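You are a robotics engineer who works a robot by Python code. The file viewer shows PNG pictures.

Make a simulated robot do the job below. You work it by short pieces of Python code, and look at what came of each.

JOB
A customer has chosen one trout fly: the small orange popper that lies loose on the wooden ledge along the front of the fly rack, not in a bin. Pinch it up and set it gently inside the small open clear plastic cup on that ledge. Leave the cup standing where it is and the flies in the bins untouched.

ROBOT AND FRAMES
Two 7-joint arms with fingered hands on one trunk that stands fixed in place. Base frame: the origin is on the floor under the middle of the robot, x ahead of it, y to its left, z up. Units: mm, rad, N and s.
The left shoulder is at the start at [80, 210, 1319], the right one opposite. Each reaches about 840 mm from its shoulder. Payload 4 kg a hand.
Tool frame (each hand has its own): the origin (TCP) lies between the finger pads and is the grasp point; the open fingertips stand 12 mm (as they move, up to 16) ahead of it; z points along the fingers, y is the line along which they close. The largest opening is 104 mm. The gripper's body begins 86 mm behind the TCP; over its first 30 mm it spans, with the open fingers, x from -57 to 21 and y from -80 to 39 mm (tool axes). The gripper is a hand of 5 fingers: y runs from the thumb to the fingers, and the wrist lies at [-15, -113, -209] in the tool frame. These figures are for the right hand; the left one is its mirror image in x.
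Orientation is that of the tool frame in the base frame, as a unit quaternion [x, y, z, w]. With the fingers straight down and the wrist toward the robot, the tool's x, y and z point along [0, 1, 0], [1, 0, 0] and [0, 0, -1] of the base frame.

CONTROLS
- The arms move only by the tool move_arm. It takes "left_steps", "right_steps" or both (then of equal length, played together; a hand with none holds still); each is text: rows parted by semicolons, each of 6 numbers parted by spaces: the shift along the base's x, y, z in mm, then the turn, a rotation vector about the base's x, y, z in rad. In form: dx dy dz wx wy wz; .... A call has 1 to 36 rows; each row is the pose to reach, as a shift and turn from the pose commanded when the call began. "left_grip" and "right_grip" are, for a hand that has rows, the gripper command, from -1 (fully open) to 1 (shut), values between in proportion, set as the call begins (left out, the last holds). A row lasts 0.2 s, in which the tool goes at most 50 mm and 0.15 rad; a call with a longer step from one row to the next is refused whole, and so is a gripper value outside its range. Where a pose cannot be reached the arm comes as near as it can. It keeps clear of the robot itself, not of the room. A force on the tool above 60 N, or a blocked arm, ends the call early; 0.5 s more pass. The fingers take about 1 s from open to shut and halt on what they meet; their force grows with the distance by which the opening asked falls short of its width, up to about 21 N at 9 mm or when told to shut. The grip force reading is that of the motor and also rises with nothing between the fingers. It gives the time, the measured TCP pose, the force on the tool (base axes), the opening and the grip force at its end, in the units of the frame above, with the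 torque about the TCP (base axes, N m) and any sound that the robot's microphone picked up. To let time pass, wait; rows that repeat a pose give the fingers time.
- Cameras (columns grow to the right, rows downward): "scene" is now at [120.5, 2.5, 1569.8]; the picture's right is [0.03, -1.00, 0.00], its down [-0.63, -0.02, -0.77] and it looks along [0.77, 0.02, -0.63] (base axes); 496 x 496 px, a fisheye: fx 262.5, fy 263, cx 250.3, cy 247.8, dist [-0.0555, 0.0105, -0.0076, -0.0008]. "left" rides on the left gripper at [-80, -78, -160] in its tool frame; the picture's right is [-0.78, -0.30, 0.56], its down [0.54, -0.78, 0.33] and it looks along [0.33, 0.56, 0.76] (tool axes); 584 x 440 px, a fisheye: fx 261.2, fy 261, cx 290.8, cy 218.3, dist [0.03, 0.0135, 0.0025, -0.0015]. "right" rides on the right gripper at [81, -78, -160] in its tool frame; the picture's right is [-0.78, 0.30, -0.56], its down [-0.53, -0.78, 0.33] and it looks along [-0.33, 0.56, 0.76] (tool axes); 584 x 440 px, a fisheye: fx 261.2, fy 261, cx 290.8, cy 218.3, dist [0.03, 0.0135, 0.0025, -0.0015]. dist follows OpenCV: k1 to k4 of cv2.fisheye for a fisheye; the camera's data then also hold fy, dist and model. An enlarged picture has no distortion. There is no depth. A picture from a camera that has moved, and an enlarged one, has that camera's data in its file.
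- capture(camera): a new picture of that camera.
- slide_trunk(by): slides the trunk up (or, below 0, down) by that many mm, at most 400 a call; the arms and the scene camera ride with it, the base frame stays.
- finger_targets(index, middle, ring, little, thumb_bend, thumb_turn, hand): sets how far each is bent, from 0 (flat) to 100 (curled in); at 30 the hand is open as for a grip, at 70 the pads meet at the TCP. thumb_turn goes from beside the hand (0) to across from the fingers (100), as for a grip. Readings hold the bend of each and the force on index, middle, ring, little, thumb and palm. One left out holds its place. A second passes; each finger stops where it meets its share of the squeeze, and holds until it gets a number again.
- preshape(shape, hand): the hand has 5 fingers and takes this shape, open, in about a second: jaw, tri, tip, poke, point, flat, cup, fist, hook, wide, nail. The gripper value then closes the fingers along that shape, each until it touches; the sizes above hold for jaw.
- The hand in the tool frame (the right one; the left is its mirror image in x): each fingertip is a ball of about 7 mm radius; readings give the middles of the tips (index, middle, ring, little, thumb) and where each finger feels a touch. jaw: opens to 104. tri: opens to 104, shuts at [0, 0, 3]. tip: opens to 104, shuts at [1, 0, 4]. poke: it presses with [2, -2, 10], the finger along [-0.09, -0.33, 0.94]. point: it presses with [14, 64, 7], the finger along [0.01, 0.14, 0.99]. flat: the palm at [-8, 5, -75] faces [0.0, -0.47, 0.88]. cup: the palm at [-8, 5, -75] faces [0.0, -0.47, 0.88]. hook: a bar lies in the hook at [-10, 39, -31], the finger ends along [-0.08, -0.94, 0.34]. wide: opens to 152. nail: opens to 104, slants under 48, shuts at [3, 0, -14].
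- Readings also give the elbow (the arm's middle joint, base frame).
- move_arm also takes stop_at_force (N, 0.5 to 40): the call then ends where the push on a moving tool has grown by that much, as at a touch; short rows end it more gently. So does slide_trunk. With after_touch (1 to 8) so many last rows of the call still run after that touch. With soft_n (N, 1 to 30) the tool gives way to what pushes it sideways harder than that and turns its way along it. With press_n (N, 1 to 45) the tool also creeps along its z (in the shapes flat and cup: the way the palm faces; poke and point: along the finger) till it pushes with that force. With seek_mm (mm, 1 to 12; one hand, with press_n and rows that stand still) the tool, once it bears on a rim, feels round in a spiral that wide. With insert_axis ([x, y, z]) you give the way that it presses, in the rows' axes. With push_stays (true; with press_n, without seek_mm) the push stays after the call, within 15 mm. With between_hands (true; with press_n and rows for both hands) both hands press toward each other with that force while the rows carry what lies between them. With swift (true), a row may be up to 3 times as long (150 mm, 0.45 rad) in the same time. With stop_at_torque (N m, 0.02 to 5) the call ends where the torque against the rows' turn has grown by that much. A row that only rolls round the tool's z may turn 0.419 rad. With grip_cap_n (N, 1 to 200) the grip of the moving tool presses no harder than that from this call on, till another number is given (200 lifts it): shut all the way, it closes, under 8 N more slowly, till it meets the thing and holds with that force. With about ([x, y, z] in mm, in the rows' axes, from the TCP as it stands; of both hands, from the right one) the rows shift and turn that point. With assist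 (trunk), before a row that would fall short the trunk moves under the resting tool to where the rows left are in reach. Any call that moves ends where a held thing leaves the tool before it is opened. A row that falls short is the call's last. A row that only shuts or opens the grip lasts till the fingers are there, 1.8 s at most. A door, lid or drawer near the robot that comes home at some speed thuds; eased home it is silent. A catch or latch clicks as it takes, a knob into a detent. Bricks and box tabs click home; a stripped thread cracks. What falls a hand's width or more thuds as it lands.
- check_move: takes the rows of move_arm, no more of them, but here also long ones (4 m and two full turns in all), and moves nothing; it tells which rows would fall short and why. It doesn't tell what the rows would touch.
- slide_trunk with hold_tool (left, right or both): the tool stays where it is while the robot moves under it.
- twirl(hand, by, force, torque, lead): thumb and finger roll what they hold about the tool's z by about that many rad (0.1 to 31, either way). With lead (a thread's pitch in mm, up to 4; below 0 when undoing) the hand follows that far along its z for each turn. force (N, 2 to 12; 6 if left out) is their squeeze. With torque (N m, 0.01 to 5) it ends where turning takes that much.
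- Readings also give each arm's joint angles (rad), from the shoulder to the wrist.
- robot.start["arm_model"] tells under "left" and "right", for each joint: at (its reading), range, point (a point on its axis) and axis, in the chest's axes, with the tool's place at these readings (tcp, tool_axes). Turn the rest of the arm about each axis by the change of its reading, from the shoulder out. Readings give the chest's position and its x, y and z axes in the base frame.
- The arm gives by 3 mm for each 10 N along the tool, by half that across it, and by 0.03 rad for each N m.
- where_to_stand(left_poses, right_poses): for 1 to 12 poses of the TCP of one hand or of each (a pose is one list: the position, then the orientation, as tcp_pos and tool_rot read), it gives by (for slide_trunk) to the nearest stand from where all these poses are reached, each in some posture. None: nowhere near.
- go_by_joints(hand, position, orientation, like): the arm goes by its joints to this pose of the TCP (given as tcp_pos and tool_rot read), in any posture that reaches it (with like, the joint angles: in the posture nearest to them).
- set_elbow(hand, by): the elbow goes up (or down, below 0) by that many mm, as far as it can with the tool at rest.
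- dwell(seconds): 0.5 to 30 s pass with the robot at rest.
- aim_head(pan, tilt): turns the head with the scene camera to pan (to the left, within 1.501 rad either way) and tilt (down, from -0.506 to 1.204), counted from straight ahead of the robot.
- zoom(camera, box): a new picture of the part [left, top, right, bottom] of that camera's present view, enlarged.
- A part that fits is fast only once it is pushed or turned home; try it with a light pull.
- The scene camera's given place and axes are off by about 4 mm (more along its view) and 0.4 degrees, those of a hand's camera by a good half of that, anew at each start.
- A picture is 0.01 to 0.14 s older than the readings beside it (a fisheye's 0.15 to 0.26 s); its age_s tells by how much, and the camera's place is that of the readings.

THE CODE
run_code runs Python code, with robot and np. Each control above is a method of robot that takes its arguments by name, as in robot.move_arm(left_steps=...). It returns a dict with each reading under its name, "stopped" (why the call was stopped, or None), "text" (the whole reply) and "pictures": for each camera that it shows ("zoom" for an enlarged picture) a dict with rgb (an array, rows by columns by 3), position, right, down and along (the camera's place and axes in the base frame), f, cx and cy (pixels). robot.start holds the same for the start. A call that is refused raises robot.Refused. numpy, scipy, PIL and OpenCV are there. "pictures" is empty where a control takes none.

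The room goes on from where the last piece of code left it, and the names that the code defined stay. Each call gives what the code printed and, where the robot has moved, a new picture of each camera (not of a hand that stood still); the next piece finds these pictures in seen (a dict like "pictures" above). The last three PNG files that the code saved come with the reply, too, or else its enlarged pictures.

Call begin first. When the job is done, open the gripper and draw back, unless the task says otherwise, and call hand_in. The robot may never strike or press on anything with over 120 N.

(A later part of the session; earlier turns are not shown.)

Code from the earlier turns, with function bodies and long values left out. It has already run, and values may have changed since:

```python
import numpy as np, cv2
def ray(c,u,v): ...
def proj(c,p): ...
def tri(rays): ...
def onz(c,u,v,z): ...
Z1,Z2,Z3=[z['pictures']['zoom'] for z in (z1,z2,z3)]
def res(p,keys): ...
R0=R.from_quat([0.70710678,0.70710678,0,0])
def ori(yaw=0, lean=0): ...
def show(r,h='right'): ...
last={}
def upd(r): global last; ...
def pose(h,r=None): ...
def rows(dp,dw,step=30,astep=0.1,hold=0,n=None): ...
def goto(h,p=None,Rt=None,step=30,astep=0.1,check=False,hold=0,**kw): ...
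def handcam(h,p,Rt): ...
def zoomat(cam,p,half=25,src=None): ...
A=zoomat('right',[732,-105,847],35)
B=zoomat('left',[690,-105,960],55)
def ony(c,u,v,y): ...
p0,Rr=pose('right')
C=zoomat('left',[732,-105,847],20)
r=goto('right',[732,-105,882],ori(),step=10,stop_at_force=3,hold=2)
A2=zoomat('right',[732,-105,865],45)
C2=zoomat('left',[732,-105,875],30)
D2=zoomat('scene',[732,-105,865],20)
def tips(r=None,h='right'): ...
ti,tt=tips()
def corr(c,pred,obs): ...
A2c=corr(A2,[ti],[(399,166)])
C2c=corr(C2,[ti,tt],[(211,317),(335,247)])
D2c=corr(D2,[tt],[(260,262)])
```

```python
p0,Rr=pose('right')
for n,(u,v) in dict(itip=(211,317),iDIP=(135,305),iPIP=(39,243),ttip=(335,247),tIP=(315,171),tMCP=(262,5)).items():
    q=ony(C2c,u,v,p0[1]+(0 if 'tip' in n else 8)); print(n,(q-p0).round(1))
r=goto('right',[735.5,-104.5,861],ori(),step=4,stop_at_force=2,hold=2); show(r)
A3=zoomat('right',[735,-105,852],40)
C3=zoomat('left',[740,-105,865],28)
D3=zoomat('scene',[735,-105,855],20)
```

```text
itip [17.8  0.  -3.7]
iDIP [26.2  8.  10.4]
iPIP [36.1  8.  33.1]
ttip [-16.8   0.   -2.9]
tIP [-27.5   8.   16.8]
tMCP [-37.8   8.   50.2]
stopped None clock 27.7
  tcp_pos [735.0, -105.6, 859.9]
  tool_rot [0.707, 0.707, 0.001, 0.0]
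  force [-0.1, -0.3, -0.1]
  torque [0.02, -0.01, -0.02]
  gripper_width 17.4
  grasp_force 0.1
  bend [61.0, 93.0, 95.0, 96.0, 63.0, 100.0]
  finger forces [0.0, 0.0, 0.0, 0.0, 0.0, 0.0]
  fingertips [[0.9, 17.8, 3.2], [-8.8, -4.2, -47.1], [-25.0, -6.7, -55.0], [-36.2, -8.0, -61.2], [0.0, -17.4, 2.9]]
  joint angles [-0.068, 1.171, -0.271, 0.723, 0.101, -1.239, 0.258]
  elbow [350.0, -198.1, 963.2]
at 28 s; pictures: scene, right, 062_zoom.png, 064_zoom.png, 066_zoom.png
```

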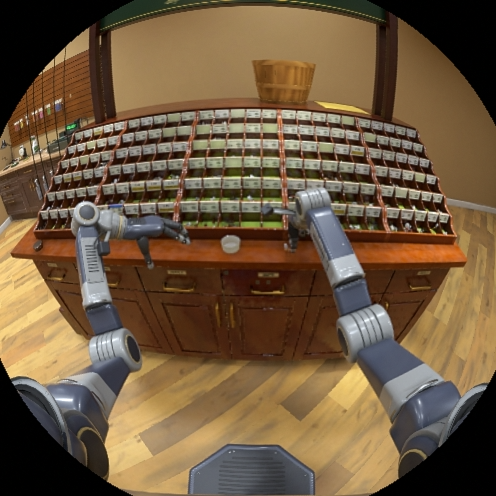

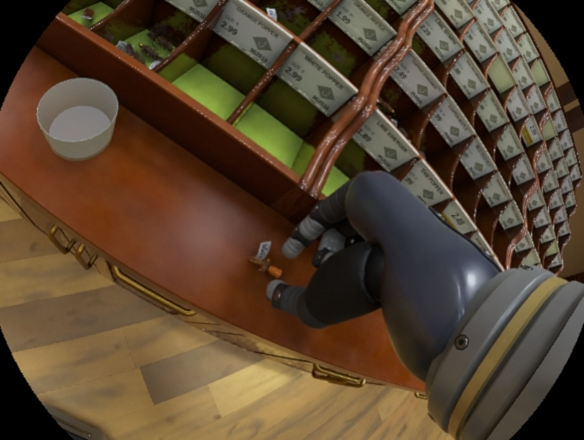

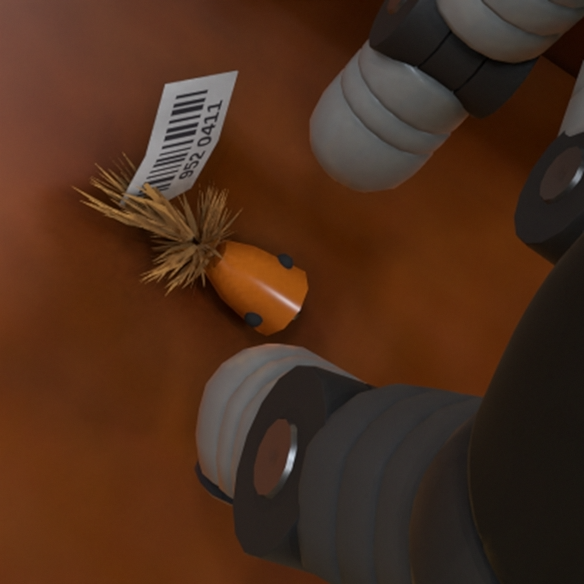

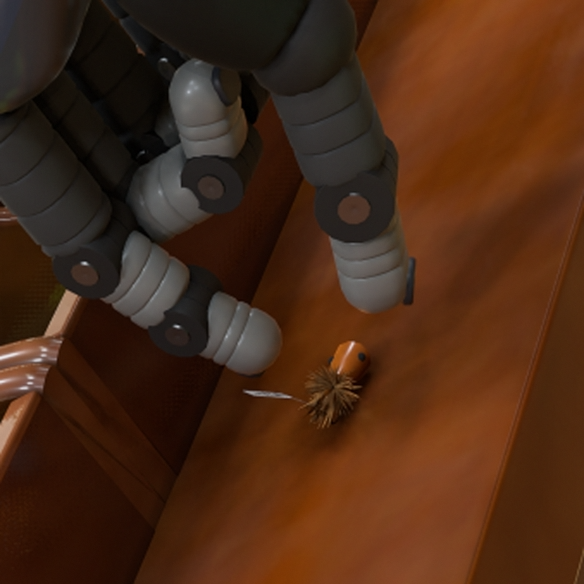

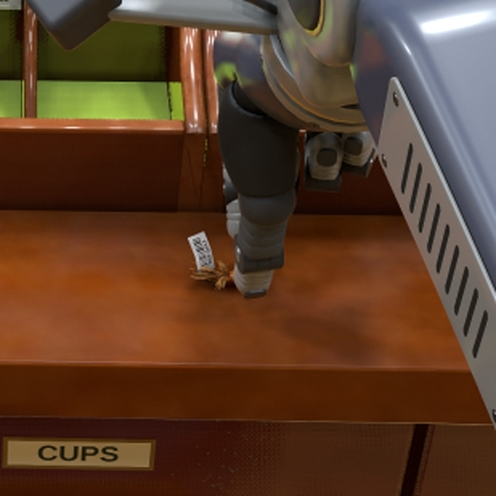

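```python
ti,tt=tips()
print(ti,tt)
for n,c in (('A3',A3),('C3',C3),('D3',D3)):
    print(n,c['f'],proj(c,ti).round(1),proj(c,tt).round(1),'mm/px',np.linalg.norm(ti-c['position'])/c['f'])
A3c=corr(A3,[ti],[(368,133)])
C3c=corr(C3,[ti,tt],[(248,341),(373,278)])
D3c=corr(D3,[tt],[(255,280)])
for n,a,c in (('eyefar',(286,261),(332,362)),('eyenear',(253,319),(361,357)),('body',(262,286),(349,361))):
    rs=[ray(A3c,*a),ray(C3c,*c)]
    print(n,'raw',tri([ray(A3,*a),ray(C3,*c)])[0].round(1),'corr',tri(rs))
print('right only',tri([ray(A,316,248),ray(A2,254,272),ray(A3,286,261)]),tri([ray(A,289,292),ray(A2,227,319),ray(A3,253,319)]))
for z in (843,846,849):
    print(z,'neck',onz(A3c,213,260,z).round(1),'face',onz(A3c,291,301,z).round(1),'tail',onz(A3c,88,188,z).round(1))
print('scene: neck',D3c and [ (lambda o,d:(o+d*(736-o[0])/d[0]).round(1))(*ray(D3c,231,277))])
```

```text
[ 752.80450746 -104.69549254  856.72645616] [ 717.60411924 -105.59588076  856.97539479]
A3 1797.0 [366.2 127.5] [272.4 421.8] mm/px 0.11385720479023817
C3 2178.6 [258.3 351.8] [385.4 286.9] mm/px 0.2430912759221426
D3 1850.3 [237.7 221. ] [247.8 272.8] mm/px 0.4371076008407765
shift [1.8 5.5]
shift [-11.3  -9.9]
shift [7.2 7.2]
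eyefar raw [ 739.1 -105.8  846. ] corr (array([ 740.72736308, -107.8905272 ,  841.41891238]), [np.float64(0.5882826496375925), np.float64(0.588282649637515)])
eyenear raw [ 731.8 -105.1  844.4] corr (array([ 733.28241138, -107.16373762,  839.87332236]), [np.float64(0.46770181113822545), np.float64(0.4677018111384282)])
body raw [ 735.1 -104.7  845. ] corr (array([ 736.64070951, -106.70214665,  840.43898783]), [np.float64(0.9335972626644307), np.float64(0.9335972626644068)])
right only (array([ 735.86259479, -103.78457059,  851.77496623]), [np.float64(0.17357486942764216), np.float64(0.6465026060356175), np.float64(0.5169875100596392)]) (array([ 729.24269313, -103.73508389,  849.00570583]), [np.float64(0.15338200110782502), np.float64(0.6733059795560485), np.float64(0.5416278576801246)])
843 neck [736.1 -98.4 843. ] face [ 736.6 -109.3  843. ] tail [736.1 -81.5 843. ]
846 neck [734.8 -97.1 846. ] face [ 735.3 -107.8  846. ] tail [734.8 -80.5 846. ]
849 neck [733.5 -95.9 849. ] face [ 734.  -106.4  849. ] tail [733.4 -79.6 849. ]
scene: neck [array([736. , -98.6, 843.1])]
at 28 s; pictures: none, as the robot has not moved
```

```python
r=upd(robot.move_arm(right_steps=rows([0.3,0.5,-14],[0,0,0],n=18),stop_at_force=1.5)); show(r)
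r=upd(robot.dwell(seconds=0.6)); show(r); print(r.get('right_mean force')); print(r['text'])
A4=zoomat('right',[735,-105,848],40)
C4=zoomat('left',[740,-105,860],25)
```

```text
stopped None clock 31.8
  tcp_pos [737.2, -104.1, 846.7]
  tool_rot [0.707, 0.707, 0.002, 0.0]
  force [0.0, -0.1, 1.5]
  torque [-0.03, -0.04, -0.01]
  gripper_width 17.7
  grasp_force 0.0
  bend [61.0, 93.0, 95.0, 96.0, 63.0, 100.0]
  finger forces [1.2, 0.1, 0.1, 0.1, 0.4, 0.1]
  fingertips [[-0.1, 17.4, 4.2], [-8.8, -4.2, -47.1], [-25.0, -6.7, -55.0], [-36.2, -8.0, -61.2], [0.0, -17.4, 2.9]]
  joint angles [-0.072, 1.152, -0.271, 0.712, 0.096, -1.21, 0.262]
  elbow [344.7, -198.8, 963.4]
stopped None clock 32.4
  tcp_pos [736.9, -104.1, 846.5]
  tool_rot [0.707, 0.707, 0.002, 0.0]
  force [-0.1, -0.9, 1.1]
  torque [0.02, 0.07, 0.01]
  gripper_width 20.0
  grasp_force 0.2
  bend [62.0, 93.0, 95.0, 96.0, 63.0, 100.0]
  finger forces [0.0, 0.1, 0.1, 0.0, 2.1, 0.0]
  fingertips [[-0.1, 17.4, 4.2], [-8.8, -4.2, -47.1], [-25.0, -6.7, -55.0], [-36.2, -8.0, -61.2], [0.0, -17.4, 2.9]]
  joint angles [-0.072, 1.152, -0.272, 0.712, 0.096, -1.211, 0.264]
  elbow [344.7, -198.8, 963.4]
[0.12, -0.07, 1.71]
clock: 32.4
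left_tcp_pos: [607.4, 229.6, 931.1]
left_tool_rot: [0.951, 0.254, 0.045, 0.171]
left_force: [-0.4, 0.1, -0.3]
left_mean force: [0.13, 0.2, -0.41]
left_torque: [0.01, 0.01, 0.03]
left_gripper_width: 103.4
left_grasp_force: 0.0
left_shape: jaw
left_bend: [30.0, 30.0, 30.0, 30.0, 30.0, 97.0]
left_finger forces: [0.0, 0.0, 0.1, 0.1, 0.0, 0.0]
left_fingertips: [[-5.5, 57.9, 3.0], [10.7, 58.9, 3.5], [28.1, 60.4, -0.1], [42.7, 57.2, -19.4], [0.2, -59.0, 2.1]]
left_joint angles: [0.304, 0.988, 0.152, 1.136, 0.899, -1.81, -1.079]
left_elbow: [309.3, 278.0, 918.9]
right_tcp_pos: [736.9, -104.1, 846.5]
right_tool_rot: [0.707, 0.707, 0.002, 0.0]
right_force: [-0.1, -0.9, 1.1]
right_mean force: [0.12, -0.07, 1.71]
right_torque: [0.02, 0.07, 0.01]
right_gripper_width: 20.0
right_grasp_force: 0.2
right_shape: tip
right_bend: [62.0, 93.0, 95.0, 96.0, 63.0, 100.0]
right_finger forces: [0.0, 0.1, 0.1, 0.0, 2.1, 0.0]
right_fingertips: [[-0.1, 17.4, 4.2], [-8.8, -4.2, -47.1], [-25.0, -6.7, -55.0], [-36.2, -8.0, -61.2], [0.0, -17.4, 2.9]]
right_touch: [-, -, -, -, [4.1, -21.0, 11.6]]
right_joint angles: [-0.072, 1.152, -0.272, 0.712, 0.096, -1.211, 0.264]
right_elbow: [344.7, -198.8, 963.4]
trunk travel left (down, up): [-474.0, 366.0]
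chest position: [3.8, -0.2, 1099.7]
chest axes: [[1.0, 0.0, -0.0034], [0.0, 1.0, -0.0006], [0.0034, 0.0006, 1.0]]
head pan, tilt: [0.028, 0.684]
at 32 s; pictures: scene, right, 071_zoom.png, 073_zoom.png
```

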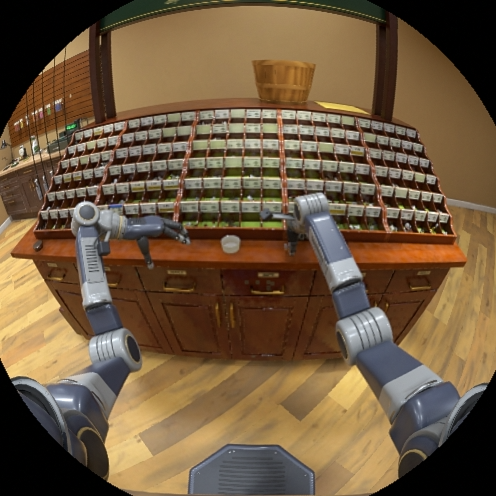

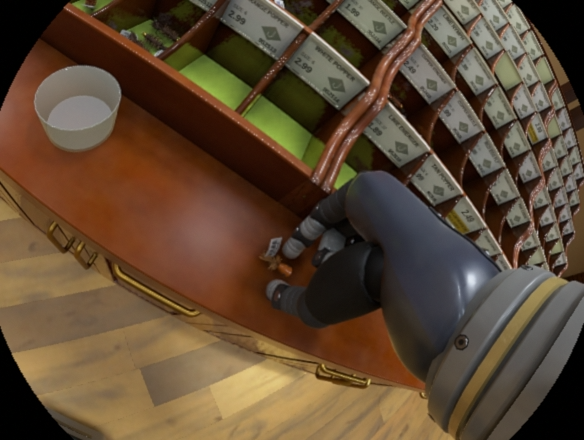

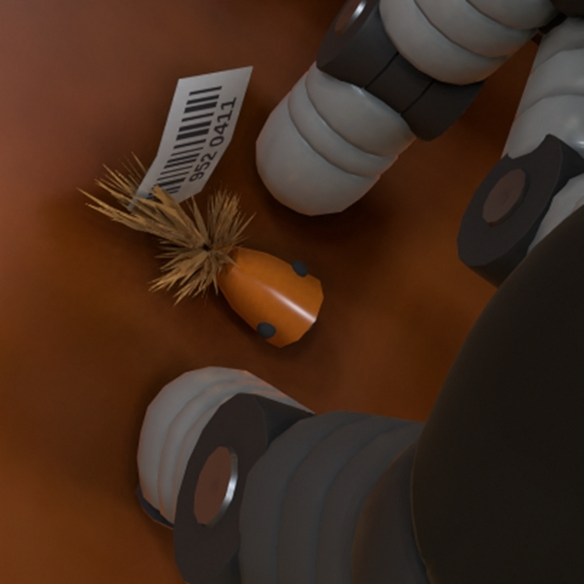

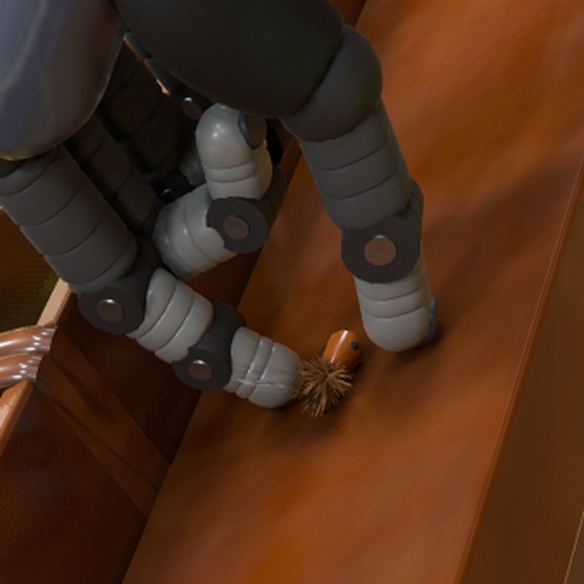

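```python
ti,tt=tips()
print(ti,tt)
for n,c in (('A4',A4),('C4',C4)):
    print(n,c['f'],proj(c,ti).round(1),proj(c,tt).round(1),'mm/px',np.linalg.norm(ti-c['position'])/c['f'])
A4c=corr(A4,[ti],[(315,156)])
C4c=corr(C4,[ti,tt],[(263,371),(396,314)])
for n,a,c in (('eyenear',(266,330),(355,346)),('body',(275,298),(343,349))):
    print(n,'corr',tri([ray(A4c,*a),ray(C4c,*c)]))
for z in (839,841,843):
    print(z,'neck',onz(A4c,226,270,z).round(1),'face',onz(A4c,305,314,z).round(1),'tail',onz(A4c,95,190,z).round(1))
```

```text
[ 754.31181192 -104.18818808  842.34897259] [ 719.50827327 -104.09172673  843.55080134]
A4 1810.1 [308.2 140.4] [213.6 421.5] mm/px 0.11479483559357852
C4 2178.6 [280.4 390.9] [401.9 329.7] mm/px 0.2457995164140474
shift [ 6.8 15.6]
shift [-11.6 -17.8]
eyenear corr (array([ 734.80347115, -108.29004469,  837.24171884]), [np.float64(0.38167061485286446), np.float64(0.3816706148528597)])
body corr (array([ 737.90164036, -107.75535881,  838.08413897]), [np.float64(0.7777646225629262), np.float64(0.7777646225629429)])
839 neck [ 738.1 -100.2  839. ] face [ 738.4 -111.2  839. ] tail [738.3 -82.6 839. ]
841 neck [737.1 -99.3 841. ] face [ 737.5 -110.2  841. ] tail [737.3 -81.9 841. ]
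843 neck [736.2 -98.4 843. ] face [ 736.5 -109.1  843. ] tail [736.4 -81.2 843. ]
at 32 s; pictures: none, as the robot has not moved
```

```python
r=upd(robot.move_arm(right_steps='0 0 1.5 0 0 0; 0.3 -2 1.5 0 0 0; 0.3 -2 1.5 0 0 0; 0.3 -2 0.5 0 0 0; 0.3 -2 0.3 0 0 0; 0.3 -2 0.3 0 0 0')); show(r)
r=upd(robot.move_arm(right_steps='; '.join(['0 0 0 0 0 0']*8),right_grip=1,grip_cap_n=4,press_n=1.5)); show(r); print(r.get('right_touch'),r.get('right_mean force'))
A5=zoomat('right',[735,-105,845],40)
C5=zoomat('left',[740,-105,855],22)
```

```text
stopped None clock 34.0
  tcp_pos [737.2, -105.9, 847.9]
  tool_rot [0.707, 0.707, 0.001, 0.0]
  force [0.4, 0.9, 1.0]
  torque [-0.02, 0.01, 0.0]
  gripper_width 20.6
  grasp_force 0.2
  bend [61.0, 93.0, 95.0, 96.0, 62.0, 100.0]
  finger forces [0.1, 0.0, 0.1, 0.1, 0.0, 0.0]
  fingertips [[-0.1, 17.4, 4.2], [-8.1, -4.6, -47.4], [-25.0, -6.7, -55.0], [-37.0, -9.0, -61.9], [0.0, -17.4, 2.9]]
  joint angles [-0.07, 1.155, -0.271, 0.705, 0.099, -1.208, 0.258]
  elbow [345.9, -197.3, 958.5]
stopped None clock 36.8
  tcp_pos [737.2, -105.7, 847.8]
  tool_rot [0.707, 0.707, 0.002, 0.0]
  force [0.1, 0.5, 1.8]
  torque [0.0, 0.02, -0.02]
  gripper_width 0.0
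  grasp_force 3.8
  bend [67.0, 98.0, 100.0, 100.0, 69.0, 100.0]
  finger forces [4.4, 0.1, 0.0, 0.1, 4.7, 0.0]
  fingertips [[1.8, 7.6, 4.8], [-8.4, -3.4, -55.1], [-25.0, -6.1, -61.3], [-37.1, -7.0, -67.5], [-0.3, -9.7, 2.9]]
  joint angles [-0.068, 1.155, -0.269, 0.709, 0.099, -1.211, 0.257]
  elbow [345.9, -197.3, 958.5]
[[2.0, 2.9, 6.2], None, None, None, [1.1, -4.3, 5.8]] [-0.04, -0.07, 1.85]
at 37 s; pictures: scene, right, 078_zoom.png, 080_zoom.png
```

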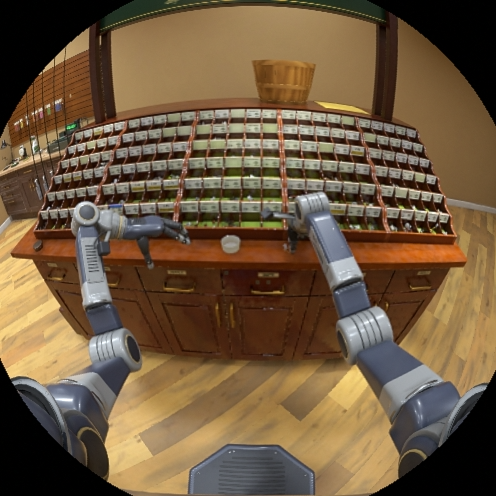

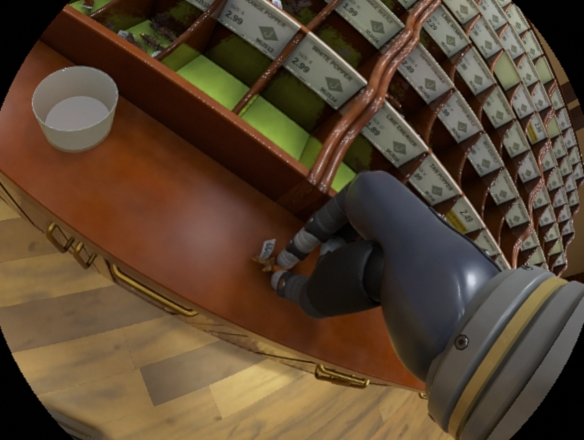

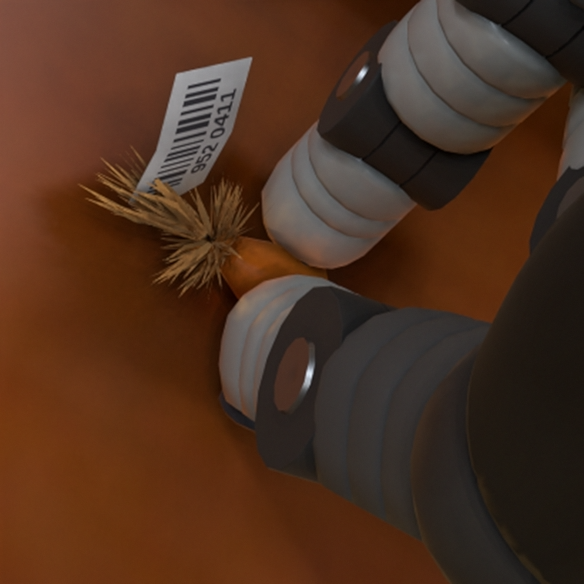

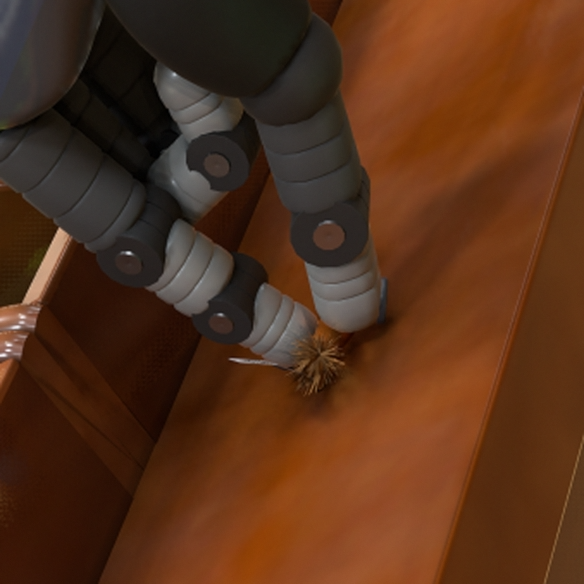

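```python
r=upd(robot.move_arm(right_steps='0 0 1 0 0 0; 0 0 3 0 0 0; 0 0 6 0 0 0; 0 0 9 0 0 0; 0 0 12 0 0 0; 0 0 12 0 0 0; 0 0 12 0 0 0')); show(r); print(r.get('right_touch'),r.get('right_mean force'))
A6=zoomat('right',[735,-105,857],40)
C6=zoomat('left',[740,-105,865],22)
D6=zoomat('scene',[735,-105,855],20)
```

```text
stopped stopped in row 5 (right hand): the held thing left the tool; the commanded pose is now the measured one clock 38.2
  tcp_pos [739.5, -106.5, 856.1]
  tool_rot [0.707, 0.707, 0.001, 0.0]
  force [0.3, -0.4, 0.6]
  torque [0.0, 0.03, -0.04]
  gripper_width 0.9
  grasp_force 3.8
  bend [70.0, 98.0, 99.0, 100.0, 71.0, 100.0]
  finger forces [0.0, 0.0, 0.0, 0.0, 0.1, 0.0]
  fingertips [[1.6, 3.1, 3.4], [-7.6, -3.7, -54.0], [-25.0, -6.1, -61.3], [-36.9, -7.1, -66.5], [0.0, -5.9, 1.8]]
  joint angles [-0.07, 1.169, -0.267, 0.707, 0.099, -1.222, 0.255]
  elbow [348.1, -195.8, 962.5]
None None
at 38 s; pictures: scene, right, 084_zoom.png, 086_zoom.png, 088_zoom.png
```

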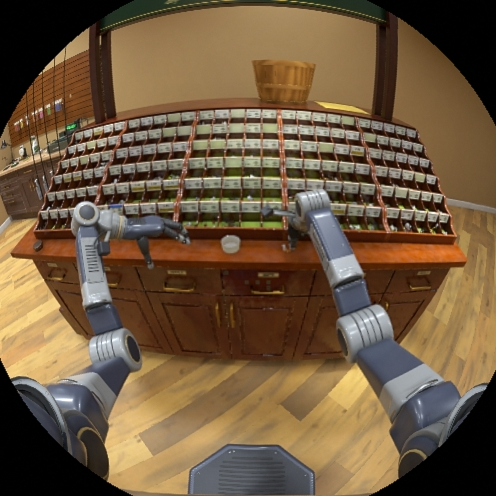

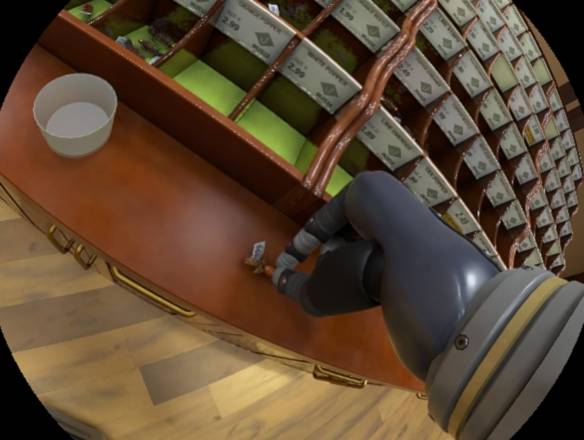

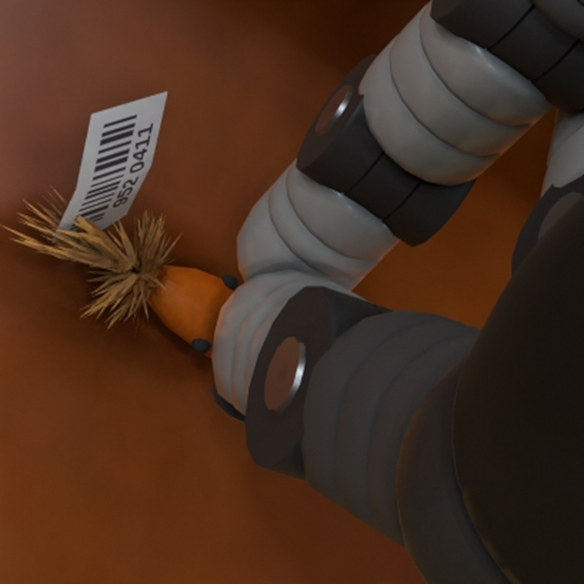

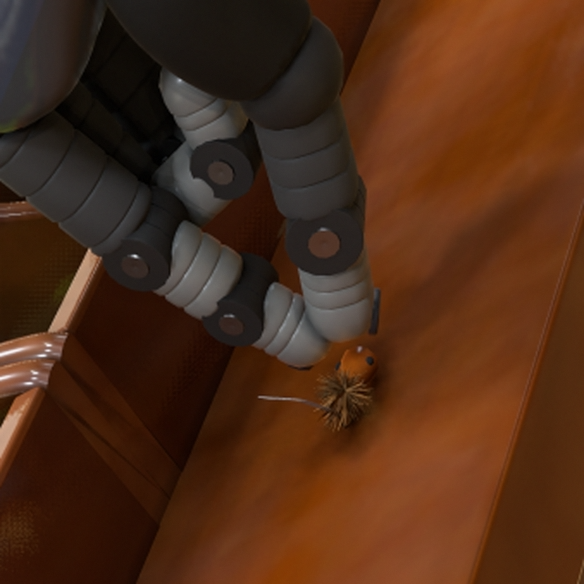

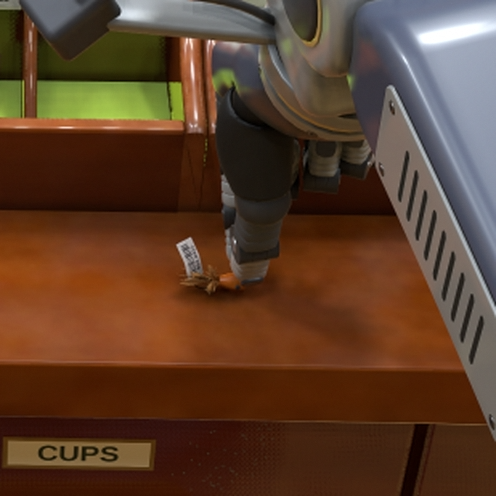

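```python
r=goto('right',[735,-106,880],ori(),step=10,stop_at_force=3)
r=goto('right',[685,-106,915],ori(),step=20,stop_at_force=3)
r=upd(robot.preshape(shape='nail',hand='right'))
r=upd(robot.move_arm(right_steps='0 0 0 0 0 0; 0 0 0 0 0 0',right_grip=0.63,grip_cap_n=5)); 
r=upd(robot.dwell(seconds=1)); show(r)
p0,_=pose('right')
A7=zoomat('right',[737,-102,840],30)
C7=zoomat('left',p0+[0,0,35],30)
C7f=zoomat('left',[737,-102,840],20)
ti,tt=tips(); print(proj(C7,ti),proj(C7,tt))
```

```text
stopped None clock 47.1
  tcp_pos [685.0, -106.1, 915.0]
  tool_rot [0.707, 0.707, 0.001, 0.0]
  force [0.2, -0.3, -0.4]
  torque [0.0, -0.01, -0.02]
  gripper_width 19.1
  grasp_force 0.0
  bend [72.0, 93.0, 95.0, 96.0, 50.0, 100.0]
  finger forces [0.0, 0.0, 0.0, 0.0, 0.0, 0.0]
  fingertips [[3.2, 17.0, -14.5], [-8.0, -4.0, -47.3], [-24.8, -7.6, -56.0], [-36.5, -7.7, -61.2], [2.2, -16.6, -15.0]]
  joint angles [-0.044, 1.107, -0.264, 1.068, 0.093, -1.517, 0.269]
  elbow [340.7, -202.9, 944.1]
[270.62055335 445.61555067] [393.71281283 362.98545055]
at 47 s; pictures: scene, right, 096_zoom.png, 098_zoom.png, 100_zoom.png
```

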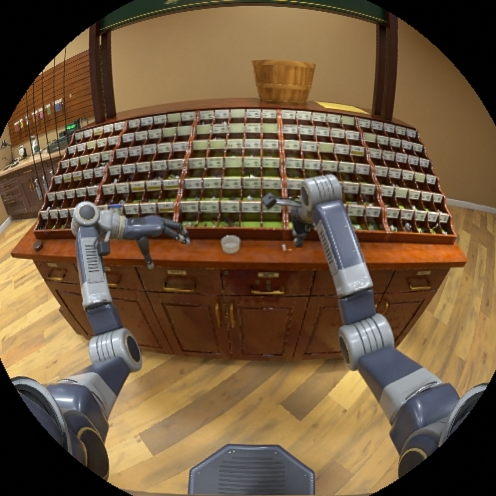

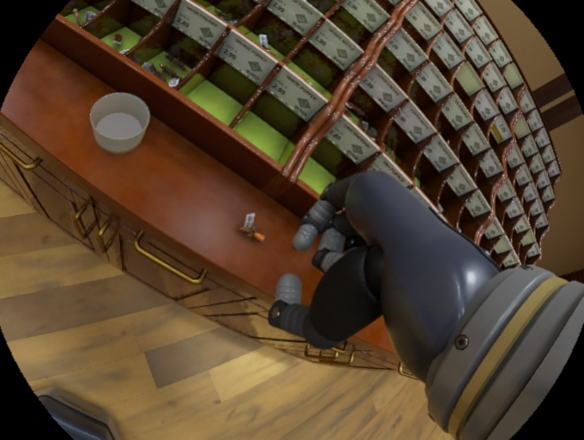

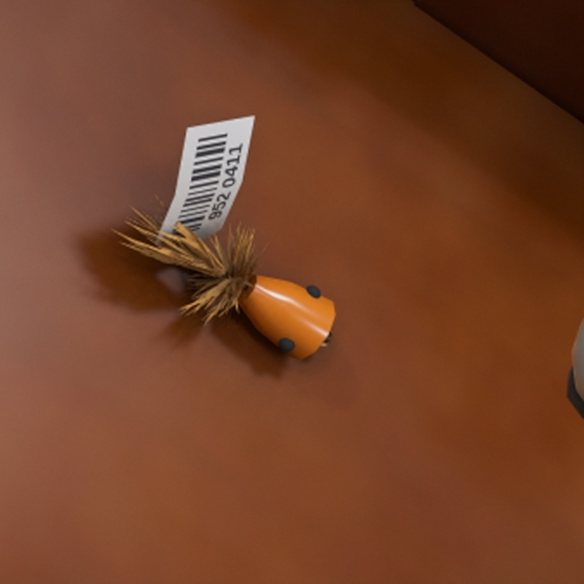

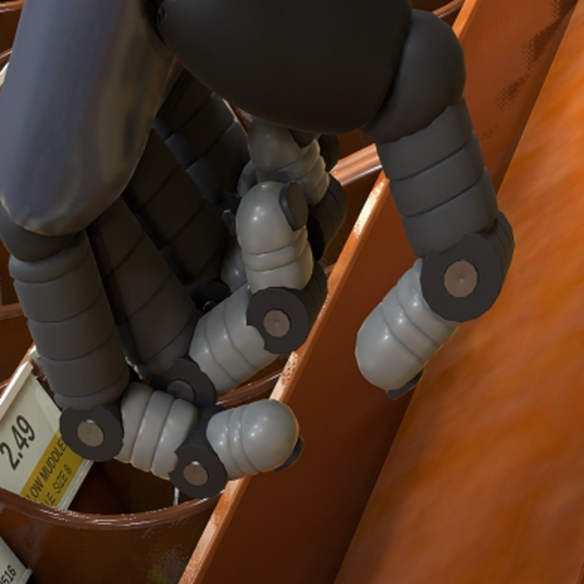

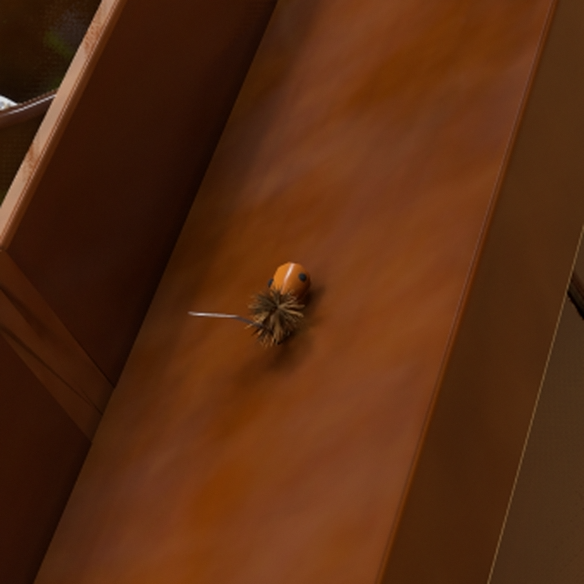

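```python
C7c=corr(C7,[ti,tt],[(263,435),(392,355)])
for n,(u,v),dy in [('itip',(263,435),2.5),('inail',(297,452),2.5),('iDIP',(197,474),10),('iPIP',(89,432),11),('iPIPout',(60,432),11),('ttip',(392,355),2.5),('tnail',(392,397),2.5),('tIP',(460,279),11),('tIPout',(503,279),11),('tMCP',(410,70),2.5)]:
    q=ony(C7c,u,v,p0[1]+dy); print(n,(q-p0).round(1))
# rack wall from the left camera, corrected with the last contact picture
for c in (C4c,):
    print('wall base',onz(c,180,470,835.5).round(1),onz(c,135,580,835.5).round(1),onz(c,375,5,835.5).round(1))
    print('ledge edge',onz(c,470,580,835.5).round(1),onz(c,575,165,835.5).round(1))
print('wall base right cam',onz(A7,415,5,835.5).round(1),onz(A7,583,122,835.5).round(1))
for z in (838,840,842):
    print(z,'neck',onz(A7,246,290,z).round(1),'face',onz(A7,316,330,z).round(1),'tail',onz(A7,125,232,z).round(1))
print('body',tri([ray(A7,287,315),ray(C7f,290,281)]), 'before', tri([ray(A,297,271),ray(C,277,309)]))
```

```text
shift [-4.7 -9.3]
itip [17.8  2.5 14.9]
inail [13.3  2.5  7.6]
iDIP [32.5 10.  17.8]
iPIP [48.1 11.  39. ]
iPIPout [54.2 11.  42.7]
ttip [-17.1   2.5  14.5]
tnail [-12.2   2.5   6.9]
tIP [-41.1  11.   22.5]
tIPout [-48.4  11.   18. ]
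tMCP [-49.1   2.5  57.6]
wall base [781.9 -91.4 835.5] [781.8 -52.9 835.5] [ 780.7 -292.9  835.5]
ledge edge [680.9  -8.6 835.5] [ 686.4 -145.9  835.5]
wall base right cam [ 788.2 -101.8  835.5] [ 788.1 -132.4  835.5]
838 neck [734.1 -96.1 838. ] face [ 734.6 -106.7  838. ] tail [732.1 -79.1 838. ]
840 neck [733.1 -95.6 840. ] face [ 733.5 -106.1  840. ] tail [731.1 -78.7 840. ]
842 neck [732. -95. 842.] face [ 732.4 -105.4  842. ] tail [730.  -78.2 842. ]
body (array([731.37866518, -99.89142334, 845.05051776]), [np.float64(0.9431752976676077), np.float64(0.943175297667759)]) before (array([ 734.88030388, -104.7540224 ,  844.87936357]), [np.float64(0.006892498560102508), np.float64(0.006892498560212783)])
at 47 s; pictures: none, as the robot has not moved
```

```python
r=upd(robot.preshape(shape='tip',hand='right'))
r=upd(robot.move_arm(right_steps='0 0 0 0 0 0; 0 0 0 0 0 0',right_grip=0.66,grip_cap_n=1.5))
r=upd(robot.dwell(seconds=1)); show(r)
r=goto('right',[730,-102,885],ori(),step=15,stop_at_force=3)
r=upd(robot.dwell(seconds=0.5))
r=goto('right',[734.5,-102,858],ori(),step=4,stop_at_force=2,hold=2)
r=upd(robot.dwell(seconds=0.6)); show(r)
A8=zoomat('right',[734,-102,848],35)
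C8=zoomat('left',[738,-102,855],22)
ti,tt=tips(); print(proj(A8,ti),proj(A8,tt),proj(C8,ti),proj(C8,tt))
```

```text
stopped None clock 51.1
  tcp_pos [685.0, -106.1, 915.0]
  tool_rot [0.707, 0.707, 0.001, 0.0]
  force [-0.3, -0.4, 0.1]
  torque [-0.02, -0.01, -0.04]
  gripper_width 17.9
  grasp_force 0.2
  bend [63.0, 93.0, 95.0, 96.0, 63.0, 100.0]
  finger forces [0.0, 0.1, 0.1, 0.0, 0.0, 0.0]
  fingertips [[0.3, 16.3, 4.4], [-8.0, -4.0, -47.3], [-24.7, -6.7, -55.4], [-35.6, -8.3, -60.8], [-0.4, -17.2, 3.0]]
  joint angles [-0.044, 1.107, -0.264, 1.068, 0.093, -1.517, 0.269]
  elbow [340.7, -202.9, 944.1]
stopped None clock 56.9
  tcp_pos [734.7, -101.9, 858.5]
  tool_rot [0.707, 0.707, 0.0, 0.0]
  force [0.5, -0.2, 0.0]
  torque [-0.05, -0.01, 0.0]
  gripper_width 17.9
  grasp_force 0.0
  bend [63.0, 93.0, 95.0, 96.0, 63.0, 100.0]
  finger forces [0.0, 0.0, 0.0, 0.0, 0.1, 0.0]
  fingertips [[0.3, 16.3, 4.4], [-8.0, -4.0, -47.3], [-24.7, -6.7, -55.4], [-35.6, -8.3, -60.8], [-0.4, -17.2, 3.0]]
  joint angles [-0.079, 1.164, -0.26, 0.728, 0.089, -1.243, 0.26]
  elbow [348.7, -191.8, 961.1]
[382.93591548 113.23247823] [284.25643975 428.86820382] [245.52631659 324.27561927] [363.94334214 259.43657495]
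at 57 s; pictures: scene, right, 110_zoom.png, 112_zoom.png
```

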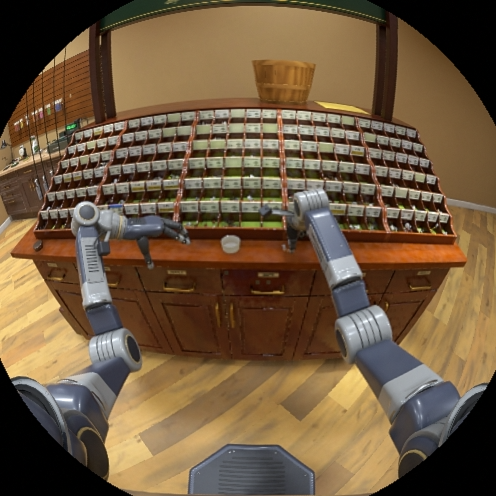

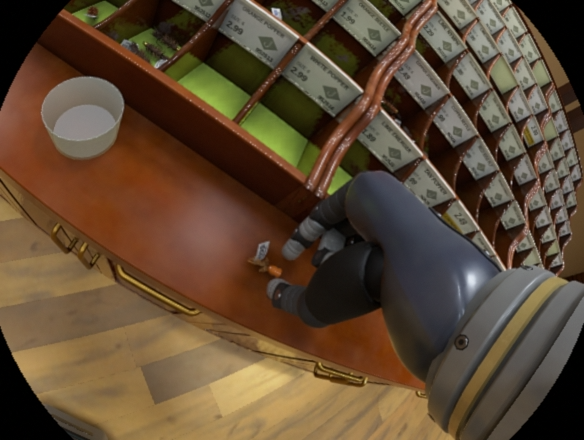

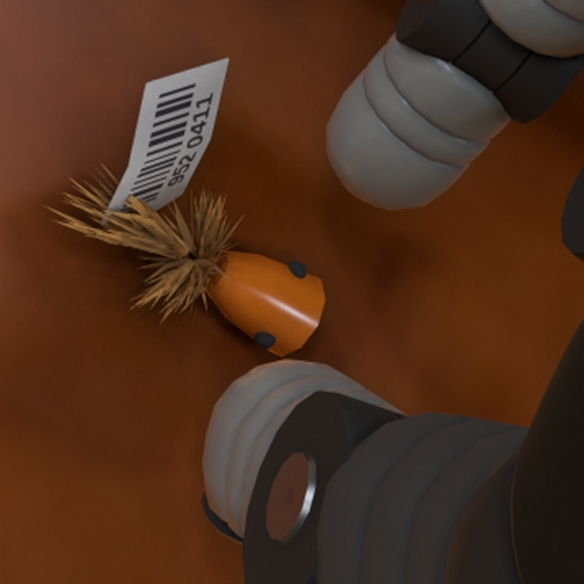

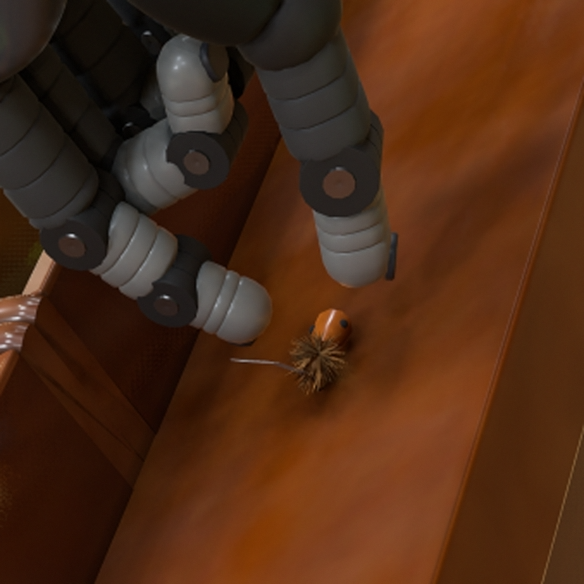

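```python
A8c=corr(A8,[ti,tt],[(395,143),(285,443)])
C8c=corr(C8,[ti,tt],[(236,310),(356,253)])
print(tri([ray(A8c,272,300),ray(C8c,332,327)]))
for z in (838,839.5,841):
    print(z,'neck',onz(A8c,214,275,z).round(1),'face',onz(A8c,305,318,z).round(1),'tail',onz(A8c,62,208,z).round(1))
for n,c,pts in (('A5',A5,[(320,208),(283,345)]),('A6',A6,[(295,232),(277,338)])):
    T={'A5':[[1.8,7.6,4.8],[-0.3,-9.7,2.9]],'A6':[[1.6,3.1,3.4],[0,-5.9,1.8]]}[n]
    p={'A5':[737.2,-105.7,847.8],'A6':[739.5,-106.5,856.1]}[n]
    print(n,[proj(c,np.array(p)+R0.apply(t)).round(0) for t in T],pts)
```

```text
shift [ 6.4 21.9]
shift [ -8.7 -10.4]
(array([ 734.75461487, -102.45822336,  840.55940161]), [np.float64(0.9459376251547762), np.float64(0.945937625154571)])
838 neck [735.9 -96.3 838. ] face [ 736.9 -107.4  838. ] tail [734. -79. 838.]
839.5 neck [735.3 -95.7 839.5] face [ 736.3 -106.7  839.5] tail [733.3 -78.6 839.5]
841 neck [734.6 -95.1 841. ] face [ 735.6 -106.   841. ] tail [732.7 -78.1 841. ]
A5 [array([308., 199.]), array([282., 348.])] [(320, 208), (283, 345)]
A6 [array([294., 228.]), array([288., 307.])] [(295, 232), (277, 338)]
at 57 s; pictures: none, as the robot has not moved
```

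```python
p0,_=pose('right')
d=np.array([735.5,-102.7,849.5])-p0
r=upd(robot.move_arm(right_steps=rows(d,[0,0,0],n=6,hold=2),stop_at_force=2))
r=upd(robot.dwell(seconds=0.5)); show(r)
r=upd(robot.move_arm(right_steps='; '.join(['0 0 0 0 0 0']*6),press_n=1.5)); show(r); print(r.get('right_touch'),r.get('right_mean force'))
A9=zoomat('right',[734,-102,842],35)
C9=zoomat('left',[738,-102,850],20)
```

```text
stopped None clock 59.2
  tcp_pos [736.3, -102.2, 851.4]
  tool_rot [0.707, 0.707, 0.0, 0.0]
  force [0.5, -0.8, -0.1]
  torque [-0.02, 0.0, -0.01]
  gripper_width 17.9
  grasp_force 0.1
  bend [63.0, 93.0, 95.0, 96.0, 63.0, 100.0]
  finger forces [0.0, 0.0, 0.0, 0.0, 0.0, 0.0]
  fingertips [[0.3, 16.3, 4.4], [-8.0, -4.0, -47.3], [-24.7, -6.7, -55.4], [-35.6, -8.3, -60.8], [-0.4, -17.2, 3.0]]
  joint angles [-0.079, 1.157, -0.258, 0.712, 0.087, -1.22, 0.26]
  elbow [345.9, -193.6, 962.0]
stopped None clock 60.6
  tcp_pos [735.9, -102.4, 846.9]
  tool_rot [0.707, 0.707, 0.001, 0.0]
  force [0.0, -0.4, 1.6]
  torque [-0.01, 0.01, 0.02]
  gripper_width 17.9
  grasp_force 0.1
  bend [63.0, 93.0, 95.0, 96.0, 63.0, 100.0]
  finger forces [1.1, 0.0, 0.1, 0.0, 0.8, 0.0]
  fingertips [[0.3, 16.3, 4.4], [-8.0, -4.0, -47.3], [-24.7, -6.7, -55.4], [-35.6, -8.3, -60.8], [-0.4, -17.2, 3.0]]
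  joint angles [-0.079, 1.15, -0.26, 0.716, 0.086, -1.215, 0.262]
  elbow [344.9, -193.7, 954.3]
[[3.2, 17.4, 11.9], None, None, None, [4.1, -20.0, 12.8]] [0.13, 0.07, 0.3]
at 61 s; pictures: scene, right, 118_zoom.png, 120_zoom.png
```

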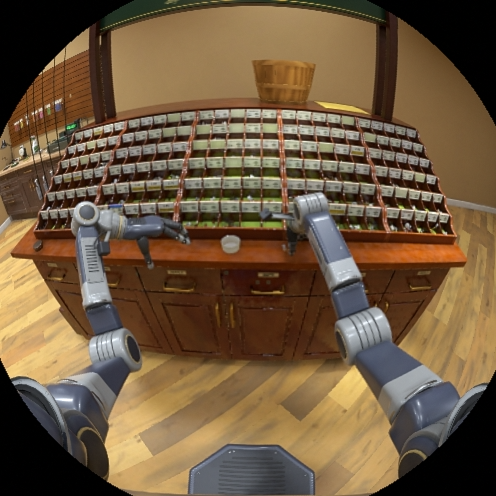

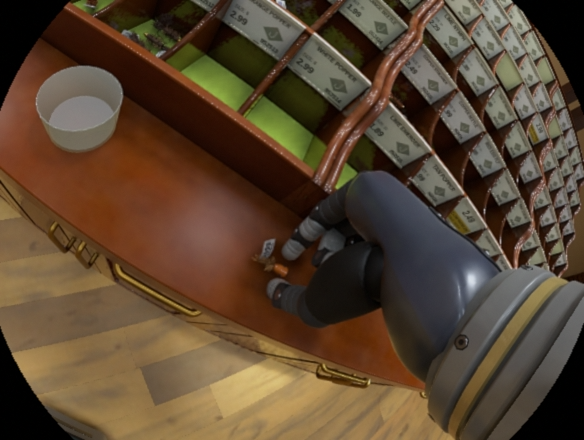

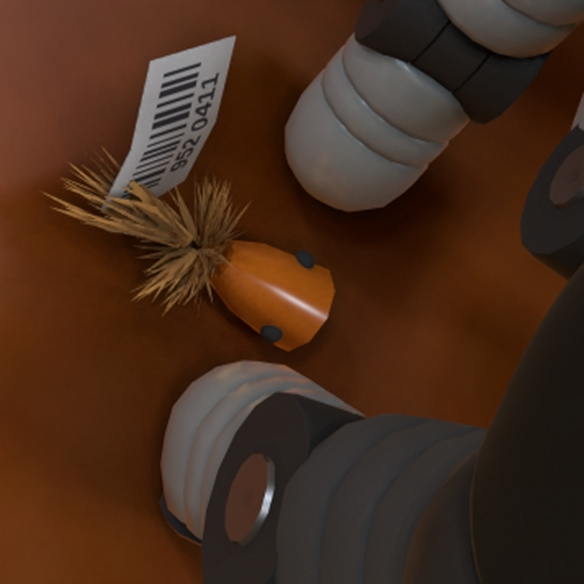

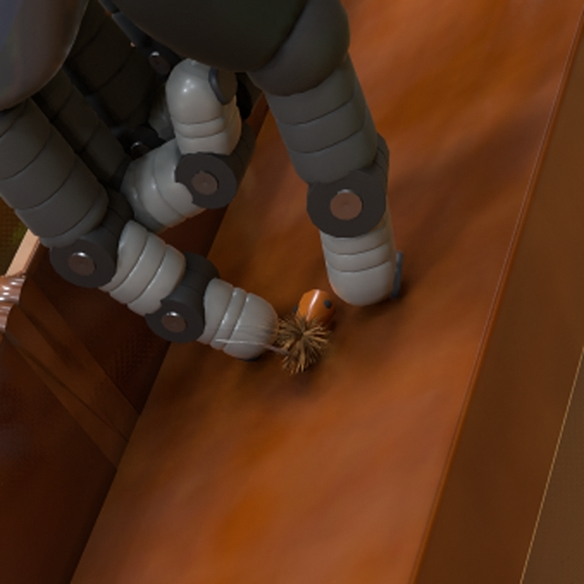

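```python
r=upd(robot.move_arm(right_steps='; '.join(['0 0 0 0 0 0']*12),right_grip=1,grip_cap_n=1.8,press_n=2.5)); show(r); print(r.get('right_touch'),r.get('right_mean force'))
r=upd(robot.dwell(seconds=0.6)); show(r); print(r.get('right_touch'),r.get('right_mean force'))
A10=zoomat('right',[734,-102,842],35)
C10=zoomat('left',[738,-102,850],20)
```

```text
stopped None clock 63.4
  tcp_pos [736.3, -102.8, 847.1]
  tool_rot [0.707, 0.707, 0.001, 0.0]
  force [0.0, -0.4, 2.6]
  torque [0.0, -0.01, -0.02]
  gripper_width 3.6
  grasp_force 1.7
  bend [67.0, 95.0, 97.0, 98.0, 68.0, 100.0]
  finger forces [3.9, 0.0, 0.0, 0.1, 2.0, 0.0]
  fingertips [[1.4, 8.9, 3.8], [-8.7, -4.6, -49.4], [-24.4, -5.8, -58.4], [-35.5, -8.1, -63.7], [-0.1, -10.1, 3.8]]
  joint angles [-0.079, 1.152, -0.258, 0.71, 0.086, -1.213, 0.26]
  elbow [340.9, -195.5, 959.5]
[[2.7, 5.8, 8.8], None, None, None, [1.5, -5.5, 6.2]] [-0.28, 0.03, 2.67]
stopped None clock 64.0
  tcp_pos [736.3, -102.8, 847.1]
  tool_rot [0.707, 0.707, 0.001, 0.0]
  force [0.4, 0.2, 1.9]
  torque [0.0, -0.01, 0.0]
  gripper_width 3.6
  grasp_force 1.6
  bend [67.0, 95.0, 97.0, 98.0, 68.0, 100.0]
  finger forces [4.0, 0.0, 0.0, 0.0, 2.0, 0.0]
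  fingertips [[1.4, 8.9, 3.8], [-8.7, -4.6, -49.4], [-24.4, -5.8, -58.4], [-35.5, -8.1, -63.7], [-0.1, -10.1, 3.8]]
  joint angles [-0.079, 1.152, -0.258, 0.71, 0.086, -1.213, 0.26]
  elbow [340.9, -195.5, 959.5]
[[3.5, 6.6, 8.2], None, None, None, [1.7, -5.1, 5.6]] [-0.19, 0.1, 2.69]
at 64 s; pictures: scene, right, 125_zoom.png, 127_zoom.png
```

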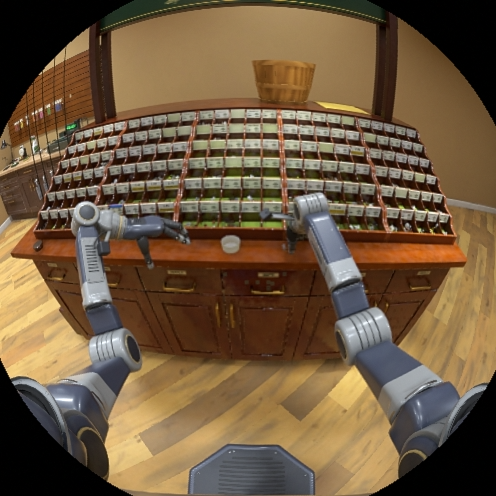

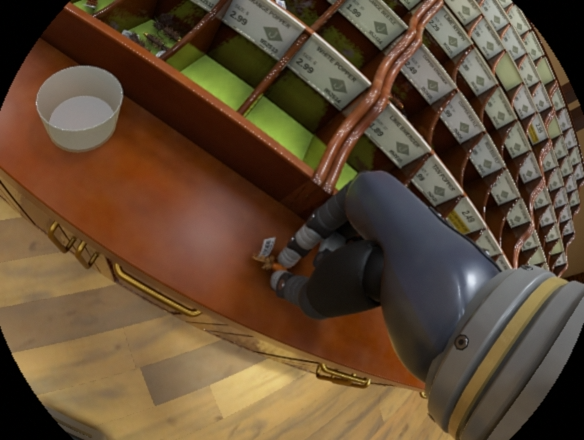

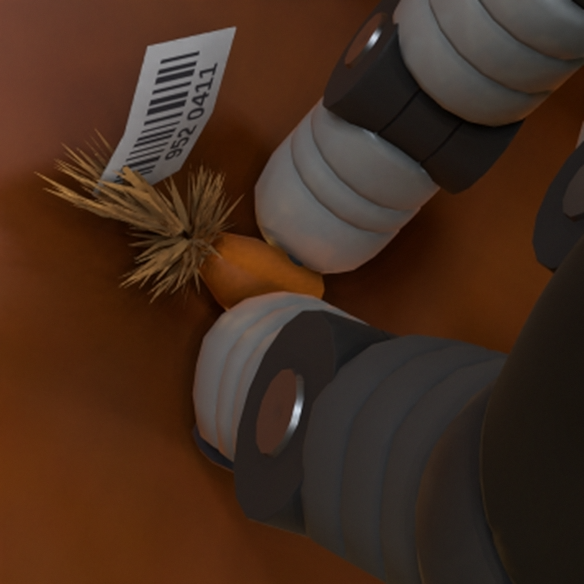

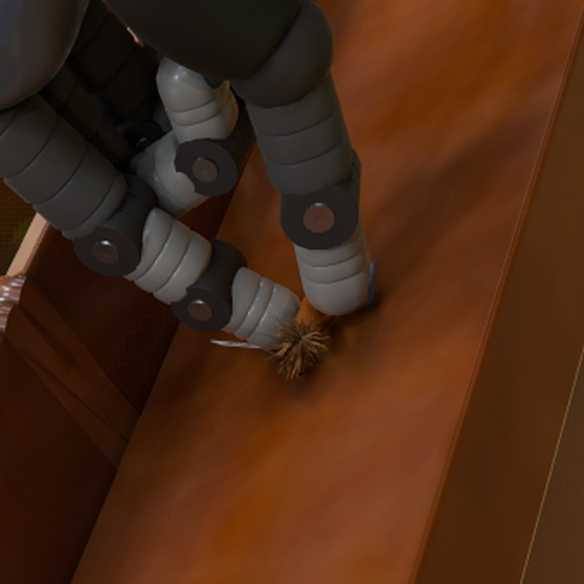

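```python
r=upd(robot.move_arm(right_steps='; '.join('0 0 %.1f 0 0 0'%z for z in (0.5,1,1.5,2,3,4,5,6,7,8,8,8)))); show(r); print(r.get('right_touch'),r.get('right_mean force'))
r=upd(robot.dwell(seconds=1)); show(r); print(r.get('right_touch'),r.get('right_mean force'))
A11=zoomat('right',[734,-102,849],35)
C11=zoomat('left',[738,-102,853],20)
D11=zoomat('scene',[738,-102,850],20)
```

```text
stopped stopped in row 10 (right hand): the held thing left the tool; the commanded pose is now the measured one clock 66.3
  tcp_pos [734.5, -103.2, 852.1]
  tool_rot [0.707, 0.707, 0.0, 0.0]
  force [0.7, 0.5, 0.6]
  torque [0.01, 0.01, 0.03]
  gripper_width 0.1
  grasp_force 1.7
  bend [68.0, 93.0, 95.0, 96.0, 70.0, 100.0]
  finger forces [0.1, 0.0, 0.1, 0.0, 0.0, 0.1]
  fingertips [[1.9, 5.8, 4.0], [-9.3, -4.8, -46.7], [-24.7, -6.7, -54.7], [-36.7, -8.1, -61.2], [-0.1, -7.2, 3.5]]
  joint angles [-0.077, 1.155, -0.258, 0.723, 0.087, -1.227, 0.258]
  elbow [347.2, -195.8, 960.5]
None None
stopped None clock 67.3
  tcp_pos [734.5, -103.1, 852.0]
  tool_rot [0.707, 0.707, 0.0, 0.0]
  force [0.1, -0.3, 0.3]
  torque [0.04, 0.01, 0.01]
  gripper_width 0.1
  grasp_force 2.0
  bend [68.0, 95.0, 97.0, 98.0, 70.0, 100.0]
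  finger forces [0.1, 0.0, 0.0, 0.0, 0.0, 0.0]
  fingertips [[1.0, 5.1, 3.5], [-9.3, -4.6, -49.9], [-24.6, -5.7, -57.6], [-36.1, -7.9, -63.8], [-0.1, -7.2, 3.5]]
  joint angles [-0.077, 1.155, -0.258, 0.721, 0.087, -1.227, 0.258]
  elbow [345.8, -194.4, 964.3]
None [-0.05, 0.15, 0.43]
at 67 s; pictures: scene, right, 132_zoom.png, 134_zoom.png, 136_zoom.png
```

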